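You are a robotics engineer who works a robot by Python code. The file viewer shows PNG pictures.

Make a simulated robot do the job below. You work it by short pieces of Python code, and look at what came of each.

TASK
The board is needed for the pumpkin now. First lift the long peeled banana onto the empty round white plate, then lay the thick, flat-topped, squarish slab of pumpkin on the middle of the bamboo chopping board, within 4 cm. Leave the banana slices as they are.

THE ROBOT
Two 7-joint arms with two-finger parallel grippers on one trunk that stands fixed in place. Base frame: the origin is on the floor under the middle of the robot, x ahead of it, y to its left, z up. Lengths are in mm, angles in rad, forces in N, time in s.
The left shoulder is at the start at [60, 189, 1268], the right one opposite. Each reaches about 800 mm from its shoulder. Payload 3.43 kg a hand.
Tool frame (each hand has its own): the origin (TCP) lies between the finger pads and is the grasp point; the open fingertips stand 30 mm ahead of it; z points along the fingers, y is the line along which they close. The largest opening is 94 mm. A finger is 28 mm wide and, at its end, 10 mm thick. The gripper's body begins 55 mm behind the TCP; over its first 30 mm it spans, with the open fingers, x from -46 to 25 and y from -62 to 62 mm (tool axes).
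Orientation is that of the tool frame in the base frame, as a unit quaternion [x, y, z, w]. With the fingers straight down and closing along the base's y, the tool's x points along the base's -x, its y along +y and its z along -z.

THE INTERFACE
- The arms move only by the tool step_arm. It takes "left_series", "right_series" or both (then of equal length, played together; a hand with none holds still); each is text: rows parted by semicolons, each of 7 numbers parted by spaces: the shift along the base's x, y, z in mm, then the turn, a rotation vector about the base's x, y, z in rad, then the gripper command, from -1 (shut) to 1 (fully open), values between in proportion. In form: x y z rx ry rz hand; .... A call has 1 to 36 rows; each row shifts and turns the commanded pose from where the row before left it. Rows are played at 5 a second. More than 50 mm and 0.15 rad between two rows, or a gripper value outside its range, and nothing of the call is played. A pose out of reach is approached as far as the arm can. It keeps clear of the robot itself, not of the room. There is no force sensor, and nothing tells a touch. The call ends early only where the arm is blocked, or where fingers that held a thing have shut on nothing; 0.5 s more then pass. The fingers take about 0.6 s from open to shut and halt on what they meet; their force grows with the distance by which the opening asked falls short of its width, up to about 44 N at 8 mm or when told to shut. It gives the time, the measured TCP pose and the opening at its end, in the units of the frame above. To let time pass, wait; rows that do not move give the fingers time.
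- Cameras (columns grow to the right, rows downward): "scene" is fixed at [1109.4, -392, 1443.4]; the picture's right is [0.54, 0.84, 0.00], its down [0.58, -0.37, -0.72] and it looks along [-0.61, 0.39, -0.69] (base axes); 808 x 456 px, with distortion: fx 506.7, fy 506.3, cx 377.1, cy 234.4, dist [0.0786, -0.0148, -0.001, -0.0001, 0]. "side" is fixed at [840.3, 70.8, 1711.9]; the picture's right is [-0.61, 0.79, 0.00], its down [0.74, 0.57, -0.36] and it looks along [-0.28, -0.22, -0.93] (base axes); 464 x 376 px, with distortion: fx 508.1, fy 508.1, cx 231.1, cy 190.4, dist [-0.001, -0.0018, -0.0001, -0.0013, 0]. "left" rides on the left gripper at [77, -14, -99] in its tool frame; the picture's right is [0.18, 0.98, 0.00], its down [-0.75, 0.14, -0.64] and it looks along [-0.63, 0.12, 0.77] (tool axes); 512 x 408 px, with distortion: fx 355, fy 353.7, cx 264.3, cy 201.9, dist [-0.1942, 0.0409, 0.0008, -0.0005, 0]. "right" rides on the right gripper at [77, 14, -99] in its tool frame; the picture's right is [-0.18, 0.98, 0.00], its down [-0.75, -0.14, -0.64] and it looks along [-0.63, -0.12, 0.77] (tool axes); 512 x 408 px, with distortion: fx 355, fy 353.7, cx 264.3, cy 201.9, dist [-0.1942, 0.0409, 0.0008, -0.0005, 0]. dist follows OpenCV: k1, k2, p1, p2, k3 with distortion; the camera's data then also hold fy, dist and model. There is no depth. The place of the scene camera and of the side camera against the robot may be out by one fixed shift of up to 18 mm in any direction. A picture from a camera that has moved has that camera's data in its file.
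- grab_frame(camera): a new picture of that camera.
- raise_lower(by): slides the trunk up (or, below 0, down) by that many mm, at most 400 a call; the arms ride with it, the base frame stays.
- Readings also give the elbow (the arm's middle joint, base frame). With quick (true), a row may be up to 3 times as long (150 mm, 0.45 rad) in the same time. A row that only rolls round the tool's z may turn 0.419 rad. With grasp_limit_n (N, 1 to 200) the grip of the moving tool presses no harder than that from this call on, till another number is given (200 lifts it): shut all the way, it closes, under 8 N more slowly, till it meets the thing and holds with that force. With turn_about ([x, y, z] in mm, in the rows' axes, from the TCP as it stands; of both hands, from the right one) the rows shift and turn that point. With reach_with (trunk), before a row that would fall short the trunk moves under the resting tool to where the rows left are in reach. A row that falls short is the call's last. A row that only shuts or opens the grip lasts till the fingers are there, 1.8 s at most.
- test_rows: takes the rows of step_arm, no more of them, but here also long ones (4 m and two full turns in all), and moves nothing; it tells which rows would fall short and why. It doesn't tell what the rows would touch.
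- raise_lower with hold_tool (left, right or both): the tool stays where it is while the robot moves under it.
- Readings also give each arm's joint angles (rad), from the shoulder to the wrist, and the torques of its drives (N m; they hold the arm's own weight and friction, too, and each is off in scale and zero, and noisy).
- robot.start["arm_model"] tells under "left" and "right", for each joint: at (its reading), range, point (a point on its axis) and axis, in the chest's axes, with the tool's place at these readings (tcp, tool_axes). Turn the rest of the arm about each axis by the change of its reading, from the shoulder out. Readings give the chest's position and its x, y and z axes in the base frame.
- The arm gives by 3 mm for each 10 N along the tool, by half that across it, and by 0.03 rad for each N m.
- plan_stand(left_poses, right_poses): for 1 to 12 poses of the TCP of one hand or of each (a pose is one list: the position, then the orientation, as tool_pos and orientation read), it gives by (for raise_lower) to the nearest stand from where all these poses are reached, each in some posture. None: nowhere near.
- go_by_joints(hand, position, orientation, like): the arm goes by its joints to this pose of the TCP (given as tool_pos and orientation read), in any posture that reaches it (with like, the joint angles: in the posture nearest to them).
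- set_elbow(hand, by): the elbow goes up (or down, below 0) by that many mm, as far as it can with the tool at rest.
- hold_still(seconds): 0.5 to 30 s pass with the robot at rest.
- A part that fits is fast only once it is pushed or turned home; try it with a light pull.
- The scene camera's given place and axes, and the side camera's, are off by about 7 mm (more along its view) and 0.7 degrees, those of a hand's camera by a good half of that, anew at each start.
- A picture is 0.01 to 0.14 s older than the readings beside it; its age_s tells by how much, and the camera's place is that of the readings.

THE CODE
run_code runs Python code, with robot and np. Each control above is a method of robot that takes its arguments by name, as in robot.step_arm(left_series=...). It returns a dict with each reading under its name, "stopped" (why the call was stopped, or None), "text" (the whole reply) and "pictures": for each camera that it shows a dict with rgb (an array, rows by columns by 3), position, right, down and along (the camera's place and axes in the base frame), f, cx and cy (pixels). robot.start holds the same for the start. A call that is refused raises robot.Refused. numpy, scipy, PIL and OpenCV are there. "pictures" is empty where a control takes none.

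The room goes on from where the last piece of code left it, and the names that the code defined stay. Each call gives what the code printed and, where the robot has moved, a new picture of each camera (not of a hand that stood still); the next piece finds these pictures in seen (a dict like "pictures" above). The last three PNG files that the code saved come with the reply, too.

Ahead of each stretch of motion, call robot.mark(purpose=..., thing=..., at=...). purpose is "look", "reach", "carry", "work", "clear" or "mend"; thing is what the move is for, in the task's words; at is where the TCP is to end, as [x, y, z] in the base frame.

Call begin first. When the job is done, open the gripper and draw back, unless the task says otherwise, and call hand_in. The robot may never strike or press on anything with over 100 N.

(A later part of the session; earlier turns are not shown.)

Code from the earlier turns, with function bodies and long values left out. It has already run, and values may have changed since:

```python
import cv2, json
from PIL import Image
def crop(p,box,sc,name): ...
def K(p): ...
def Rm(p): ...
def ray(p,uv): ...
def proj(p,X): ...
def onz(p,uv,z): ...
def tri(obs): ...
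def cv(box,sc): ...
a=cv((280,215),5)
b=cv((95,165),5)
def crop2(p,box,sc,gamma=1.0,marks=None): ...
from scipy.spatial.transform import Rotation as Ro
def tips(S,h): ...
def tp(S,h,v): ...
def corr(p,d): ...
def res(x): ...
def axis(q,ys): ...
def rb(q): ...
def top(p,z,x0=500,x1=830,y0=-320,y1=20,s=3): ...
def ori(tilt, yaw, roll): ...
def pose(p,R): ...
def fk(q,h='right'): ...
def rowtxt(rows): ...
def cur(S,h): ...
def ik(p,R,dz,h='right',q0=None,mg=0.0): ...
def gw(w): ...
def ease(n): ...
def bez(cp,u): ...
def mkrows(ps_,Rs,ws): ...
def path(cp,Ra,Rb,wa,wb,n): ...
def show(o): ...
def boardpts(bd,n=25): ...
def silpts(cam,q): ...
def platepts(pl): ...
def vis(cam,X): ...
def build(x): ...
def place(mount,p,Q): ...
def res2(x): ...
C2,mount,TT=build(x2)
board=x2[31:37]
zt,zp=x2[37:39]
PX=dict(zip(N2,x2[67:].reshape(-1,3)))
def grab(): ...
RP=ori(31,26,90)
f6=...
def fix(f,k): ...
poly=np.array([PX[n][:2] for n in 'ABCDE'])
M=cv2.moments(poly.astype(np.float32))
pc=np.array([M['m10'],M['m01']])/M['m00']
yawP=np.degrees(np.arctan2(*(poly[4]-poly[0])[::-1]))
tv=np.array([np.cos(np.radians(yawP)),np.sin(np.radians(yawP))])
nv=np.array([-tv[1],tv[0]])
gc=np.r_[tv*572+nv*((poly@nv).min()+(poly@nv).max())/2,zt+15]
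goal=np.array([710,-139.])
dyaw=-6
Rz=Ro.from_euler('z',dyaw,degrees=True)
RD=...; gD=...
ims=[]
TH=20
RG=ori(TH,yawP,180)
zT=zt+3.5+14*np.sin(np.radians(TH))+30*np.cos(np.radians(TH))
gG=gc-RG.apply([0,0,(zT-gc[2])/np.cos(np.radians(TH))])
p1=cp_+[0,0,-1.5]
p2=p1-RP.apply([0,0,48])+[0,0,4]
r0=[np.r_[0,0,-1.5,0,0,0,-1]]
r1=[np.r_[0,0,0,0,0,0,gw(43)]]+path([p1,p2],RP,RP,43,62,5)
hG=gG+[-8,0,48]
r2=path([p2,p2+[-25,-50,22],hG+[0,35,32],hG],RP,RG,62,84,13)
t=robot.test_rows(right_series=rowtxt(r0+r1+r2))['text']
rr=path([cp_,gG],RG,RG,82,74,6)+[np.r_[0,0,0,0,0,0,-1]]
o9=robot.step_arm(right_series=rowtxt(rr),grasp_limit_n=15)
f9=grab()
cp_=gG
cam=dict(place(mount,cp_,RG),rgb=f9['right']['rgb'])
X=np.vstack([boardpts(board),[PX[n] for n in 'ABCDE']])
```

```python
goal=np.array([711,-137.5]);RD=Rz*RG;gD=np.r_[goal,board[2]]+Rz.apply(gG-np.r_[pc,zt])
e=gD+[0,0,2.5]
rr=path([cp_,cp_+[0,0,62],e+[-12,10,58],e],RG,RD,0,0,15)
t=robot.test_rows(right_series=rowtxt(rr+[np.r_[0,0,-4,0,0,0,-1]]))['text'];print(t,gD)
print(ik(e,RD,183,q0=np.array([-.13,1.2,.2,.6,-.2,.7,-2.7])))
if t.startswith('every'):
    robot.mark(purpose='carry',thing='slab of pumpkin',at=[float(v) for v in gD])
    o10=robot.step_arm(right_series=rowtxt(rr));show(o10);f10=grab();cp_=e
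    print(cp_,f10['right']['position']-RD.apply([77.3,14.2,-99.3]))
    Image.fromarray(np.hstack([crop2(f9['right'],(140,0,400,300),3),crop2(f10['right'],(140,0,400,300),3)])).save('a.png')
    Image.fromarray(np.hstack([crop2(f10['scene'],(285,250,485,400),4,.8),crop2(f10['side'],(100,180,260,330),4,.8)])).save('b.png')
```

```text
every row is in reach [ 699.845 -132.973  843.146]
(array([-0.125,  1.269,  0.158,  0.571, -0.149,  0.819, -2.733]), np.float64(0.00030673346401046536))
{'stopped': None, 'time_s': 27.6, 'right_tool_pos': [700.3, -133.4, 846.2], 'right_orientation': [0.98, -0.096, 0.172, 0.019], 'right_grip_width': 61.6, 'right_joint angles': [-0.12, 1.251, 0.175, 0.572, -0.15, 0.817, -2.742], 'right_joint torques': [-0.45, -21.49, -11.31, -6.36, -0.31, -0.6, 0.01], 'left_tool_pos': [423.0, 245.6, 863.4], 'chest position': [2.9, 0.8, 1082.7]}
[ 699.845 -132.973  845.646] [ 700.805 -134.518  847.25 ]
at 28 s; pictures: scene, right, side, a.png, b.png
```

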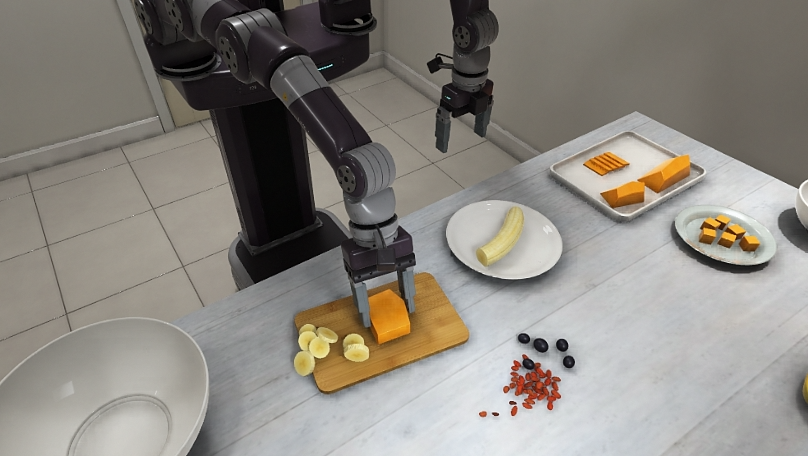

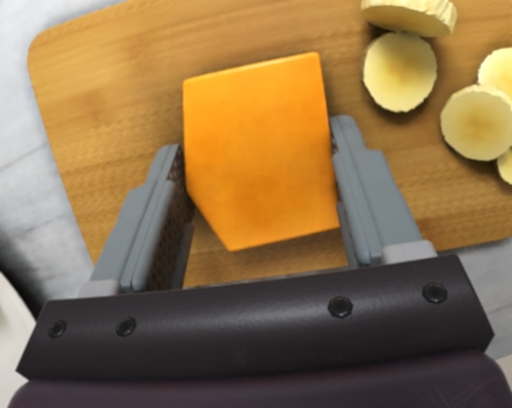

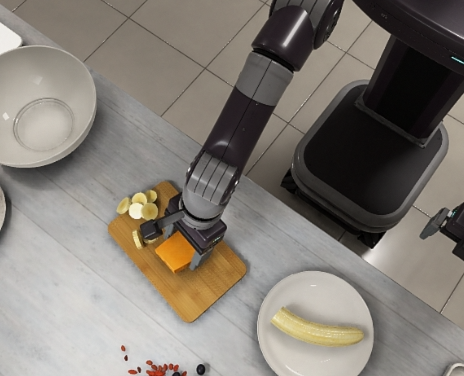

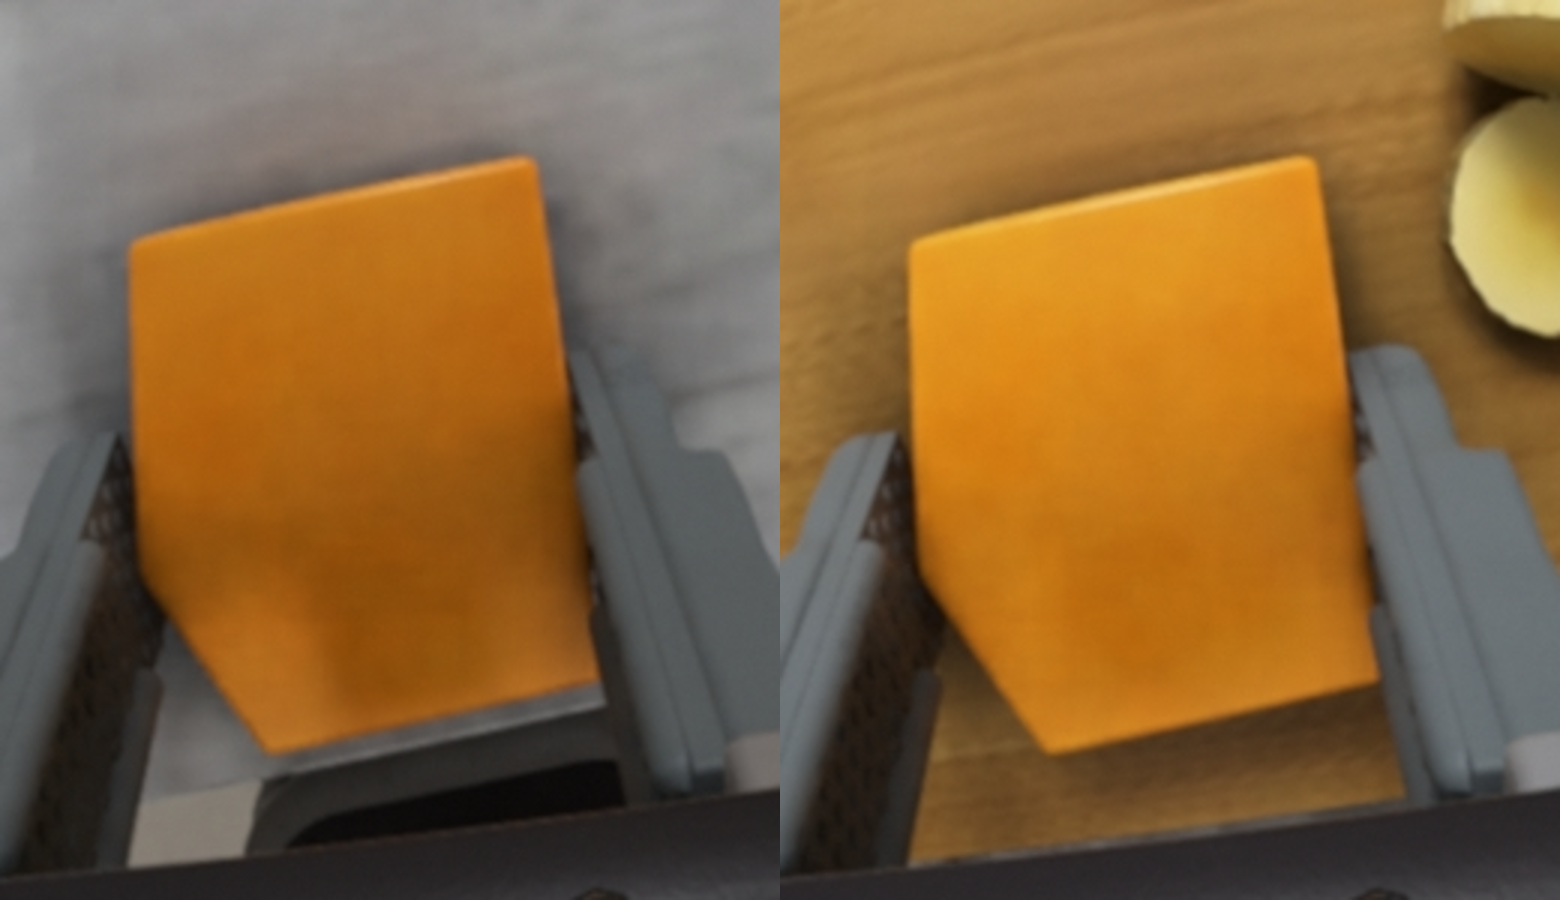

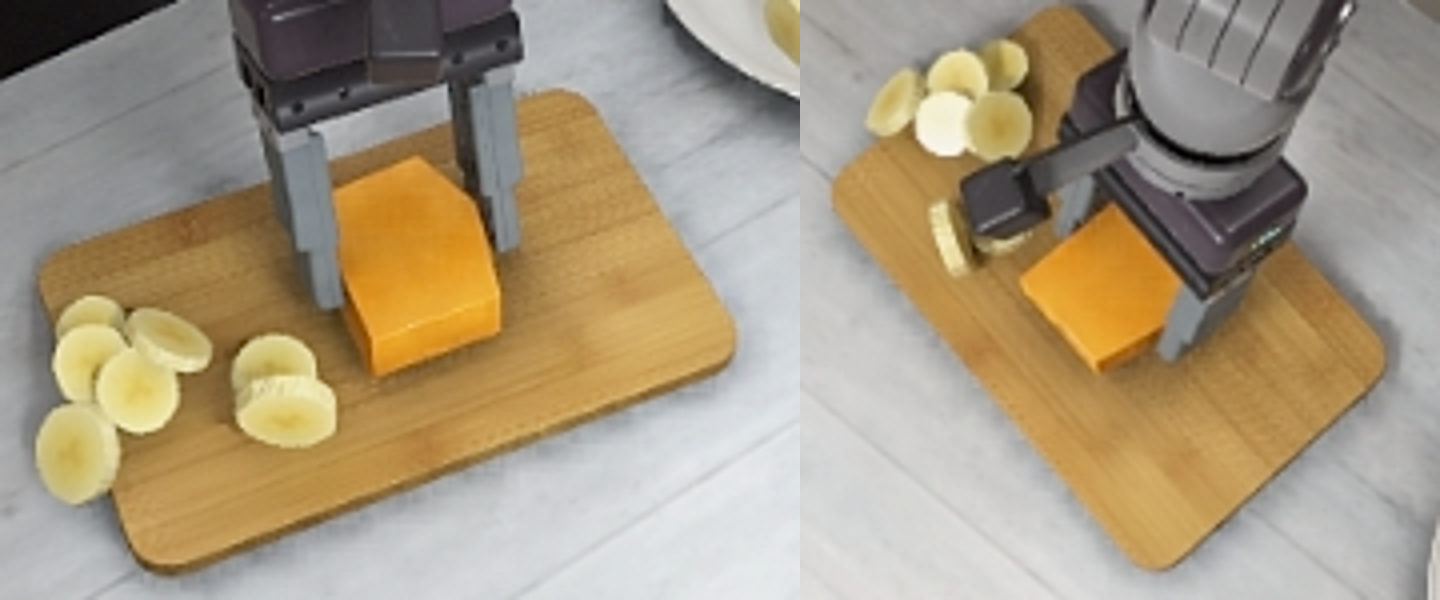

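```python
p1=cp_+[0,0,-3.8];p2=np.array([600,-125,965.])
r0=[np.r_[0,0,-2.3,0,0,0,-1],np.r_[0,0,-1.5,0,0,0,-1]]
r1=[np.r_[0,0,0,0,0,0,gw(71)]]+path([p1,p1-RD.apply([0,0,85]),p2],RD,RD,71,71,9)
for i,w in zip(range(-5,0),(76,82,88,94,94)): r1[i][6]=gw(w)
print(np.cumsum(np.array(r1)[:,:3],axis=0))
t=robot.test_rows(right_series=rowtxt(r0+r1))['text'];print(t)
if t.startswith('every'):
    robot.mark(purpose='carry',thing='slab of pumpkin',at=[float(v) for v in p1])
    o11=robot.step_arm(right_series=rowtxt(r0));show(o11)
    if not o11['stopped']:
        robot.mark(purpose='clear',thing='slab of pumpkin',at=[float(v) for v in p2])
        o12=robot.step_arm(right_series=rowtxt(r1));show(o12);f12=grab()
        crop(f12['scene'],(280,215,480,405),5,'a.png');crop(f12['side'],(95,165,295,335),5,'b.png')
```

```text
[[  0.      0.      0.   ]
 [ -2.005   0.391   5.435]
 [ -7.875   1.398  19.577]
 [-17.656   2.749  38.956]
 [-31.218   4.188  60.253]
 [-47.79    5.511  80.694]
 [-65.729   6.588  98.253]
 [-82.519   7.358 111.647]
 [-95.002   7.817 120.142]
 [-99.845   7.973 123.154]]
every row is in reach
{'stopped': None, 'time_s': 28.3, 'right_tool_pos': [700.8, -134.0, 844.0], 'right_orientation': [0.98, -0.096, 0.172, 0.018], 'right_grip_width': 61.6, 'right_joint angles': [-0.12, 1.26, 0.173, 0.569, -0.148, 0.812, -2.744], 'right_joint torques': [-0.13, -19.73, -11.25, -5.91, -0.29, -0.33, -0.01], 'left_tool_pos': [422.7, 245.7, 863.6], 'chest position': [2.4, 0.9, 1082.8]}
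{'stopped': None, 'time_s': 31.0, 'right_tool_pos': [599.5, -126.4, 965.8], 'right_orientation': [0.98, -0.096, 0.173, 0.016], 'right_grip_width': 93.7, 'right_joint angles': [-0.161, 0.518, 0.466, 1.175, -0.194, 0.661, -2.649], 'right_joint torques': [-0.28, -15.55, -10.74, -5.59, -0.12, -0.4, 0.0], 'left_tool_pos': [423.0, 245.6, 863.4], 'chest position': [3.0, -1.3, 1082.8]}
at 31 s; pictures: scene, right, side, a.png, b.png
```

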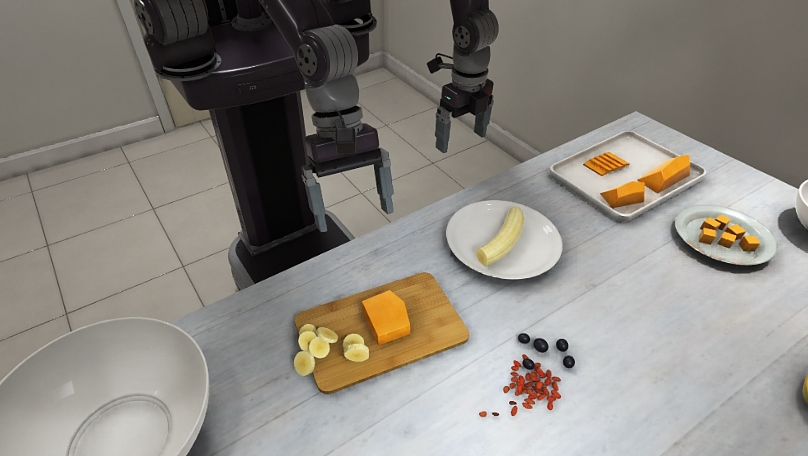

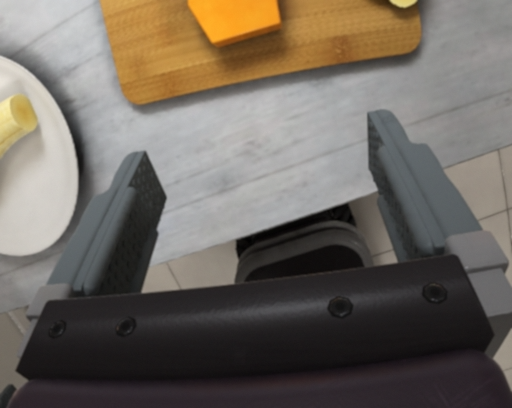

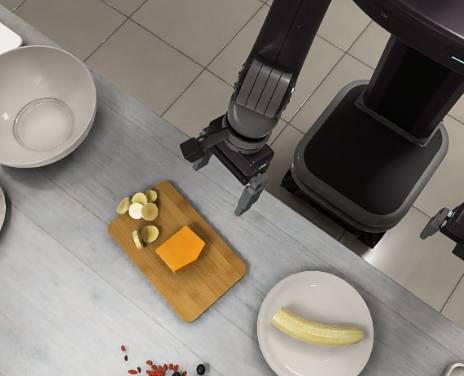

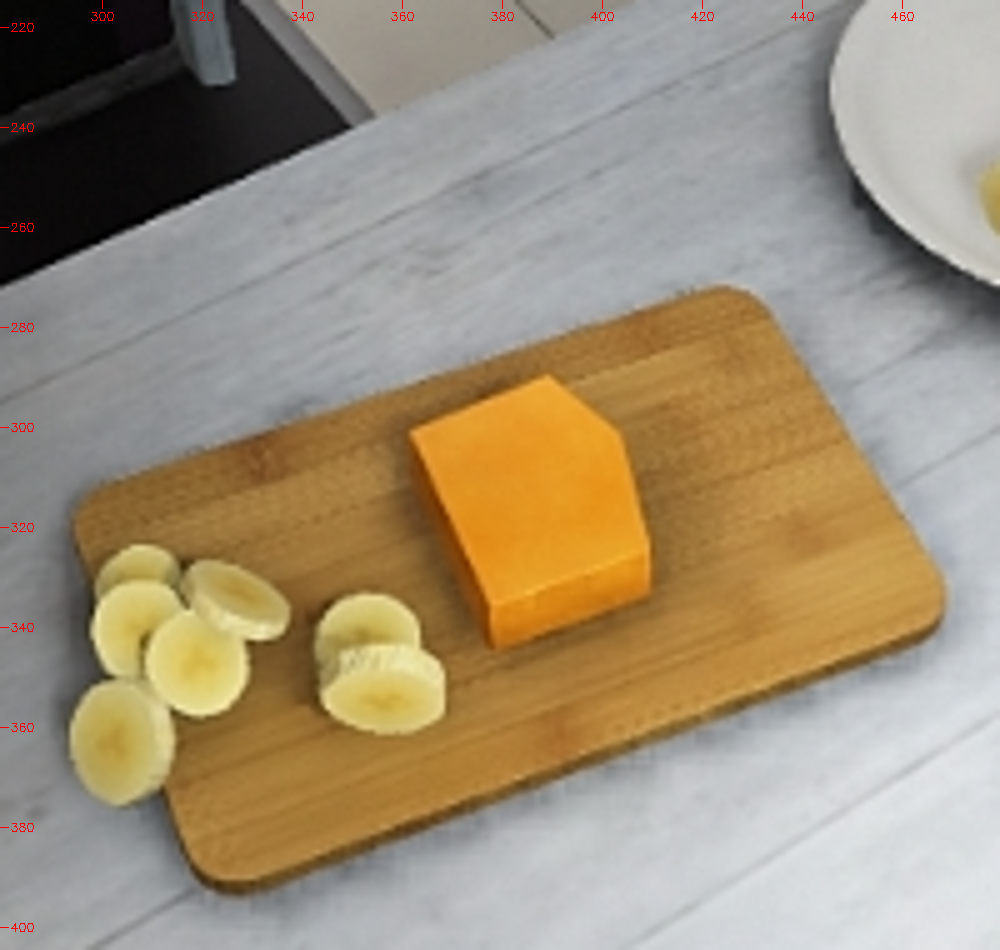

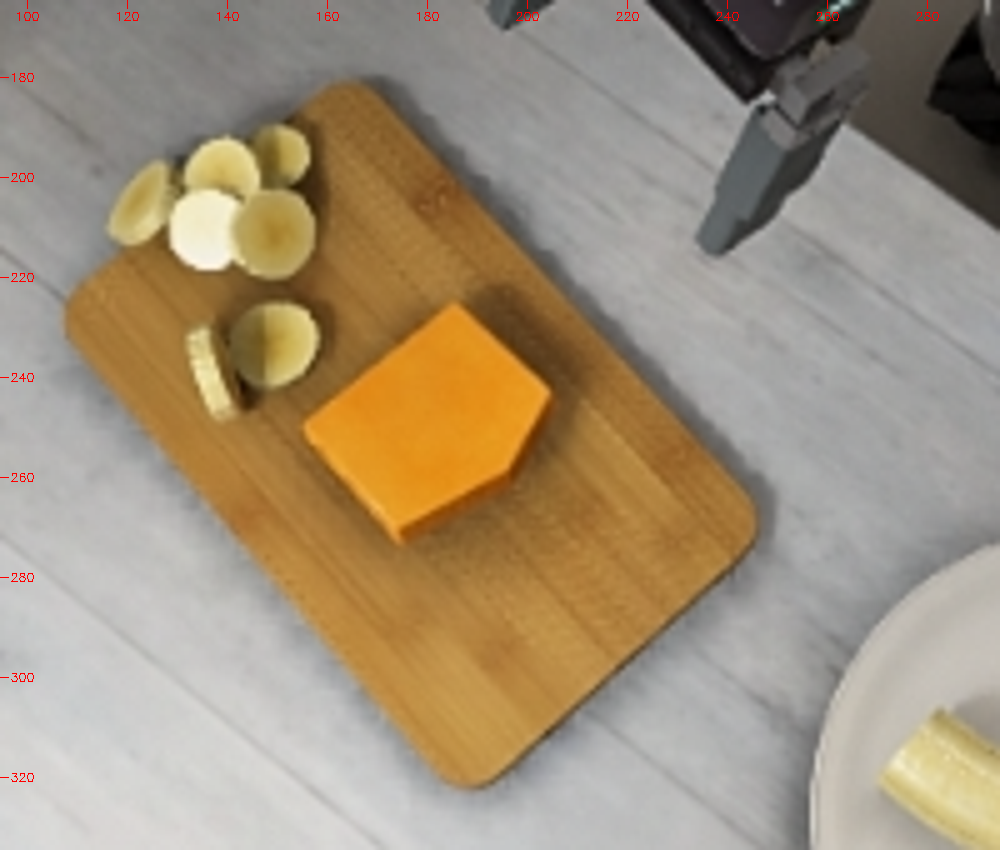

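```python
T2=lambda u,v:tri([(C2['scene'],a(*u)),(C2['side'],b(*v))])[0]
Q=np.array([T2(u,v) for u,v in(((411,431),(456,302)),((547,376),(551,393)),((620,435),(508,465)),((650,548),(398,527)),((490,603),(304,427)))]);print(Q)
M=cv2.moments(Q[:,:2].astype(np.float32));cc=np.array([M['m10'],M['m01']])/M['m00'];print(cc,np.linalg.norm(cc-board[:2]-[1.2,0]))
for u0,v0,u1,v1 in(((332,627),(265,310),(368,640),(274,345)),((373,693),(200,366),(383,690),(214,372))):
    s0,s1=T2(u0,v0),T2(u1,v1);print(s0,s1,np.linalg.norm(s1-s0))
```

```text
[[ 674.102 -159.034  828.135]
 [ 679.268 -110.942  827.635]
 [ 710.195 -105.858  827.739]
 [ 750.637 -122.848  828.287]
 [ 742.366 -172.995  829.129]]
[ 712.055 -138.7  ] 13.497873728850953
[ 717.882 -214.023  821.044] [ 724.575 -205.187  814.827] 12.708774213037678
[ 748.322 -217.155  828.068] [ 746.561 -213.014  823.77 ] 6.222972081778652
at 31 s; pictures: none, as the robot has not moved
```

Request:
hand_in()

```text
Handed in.
```

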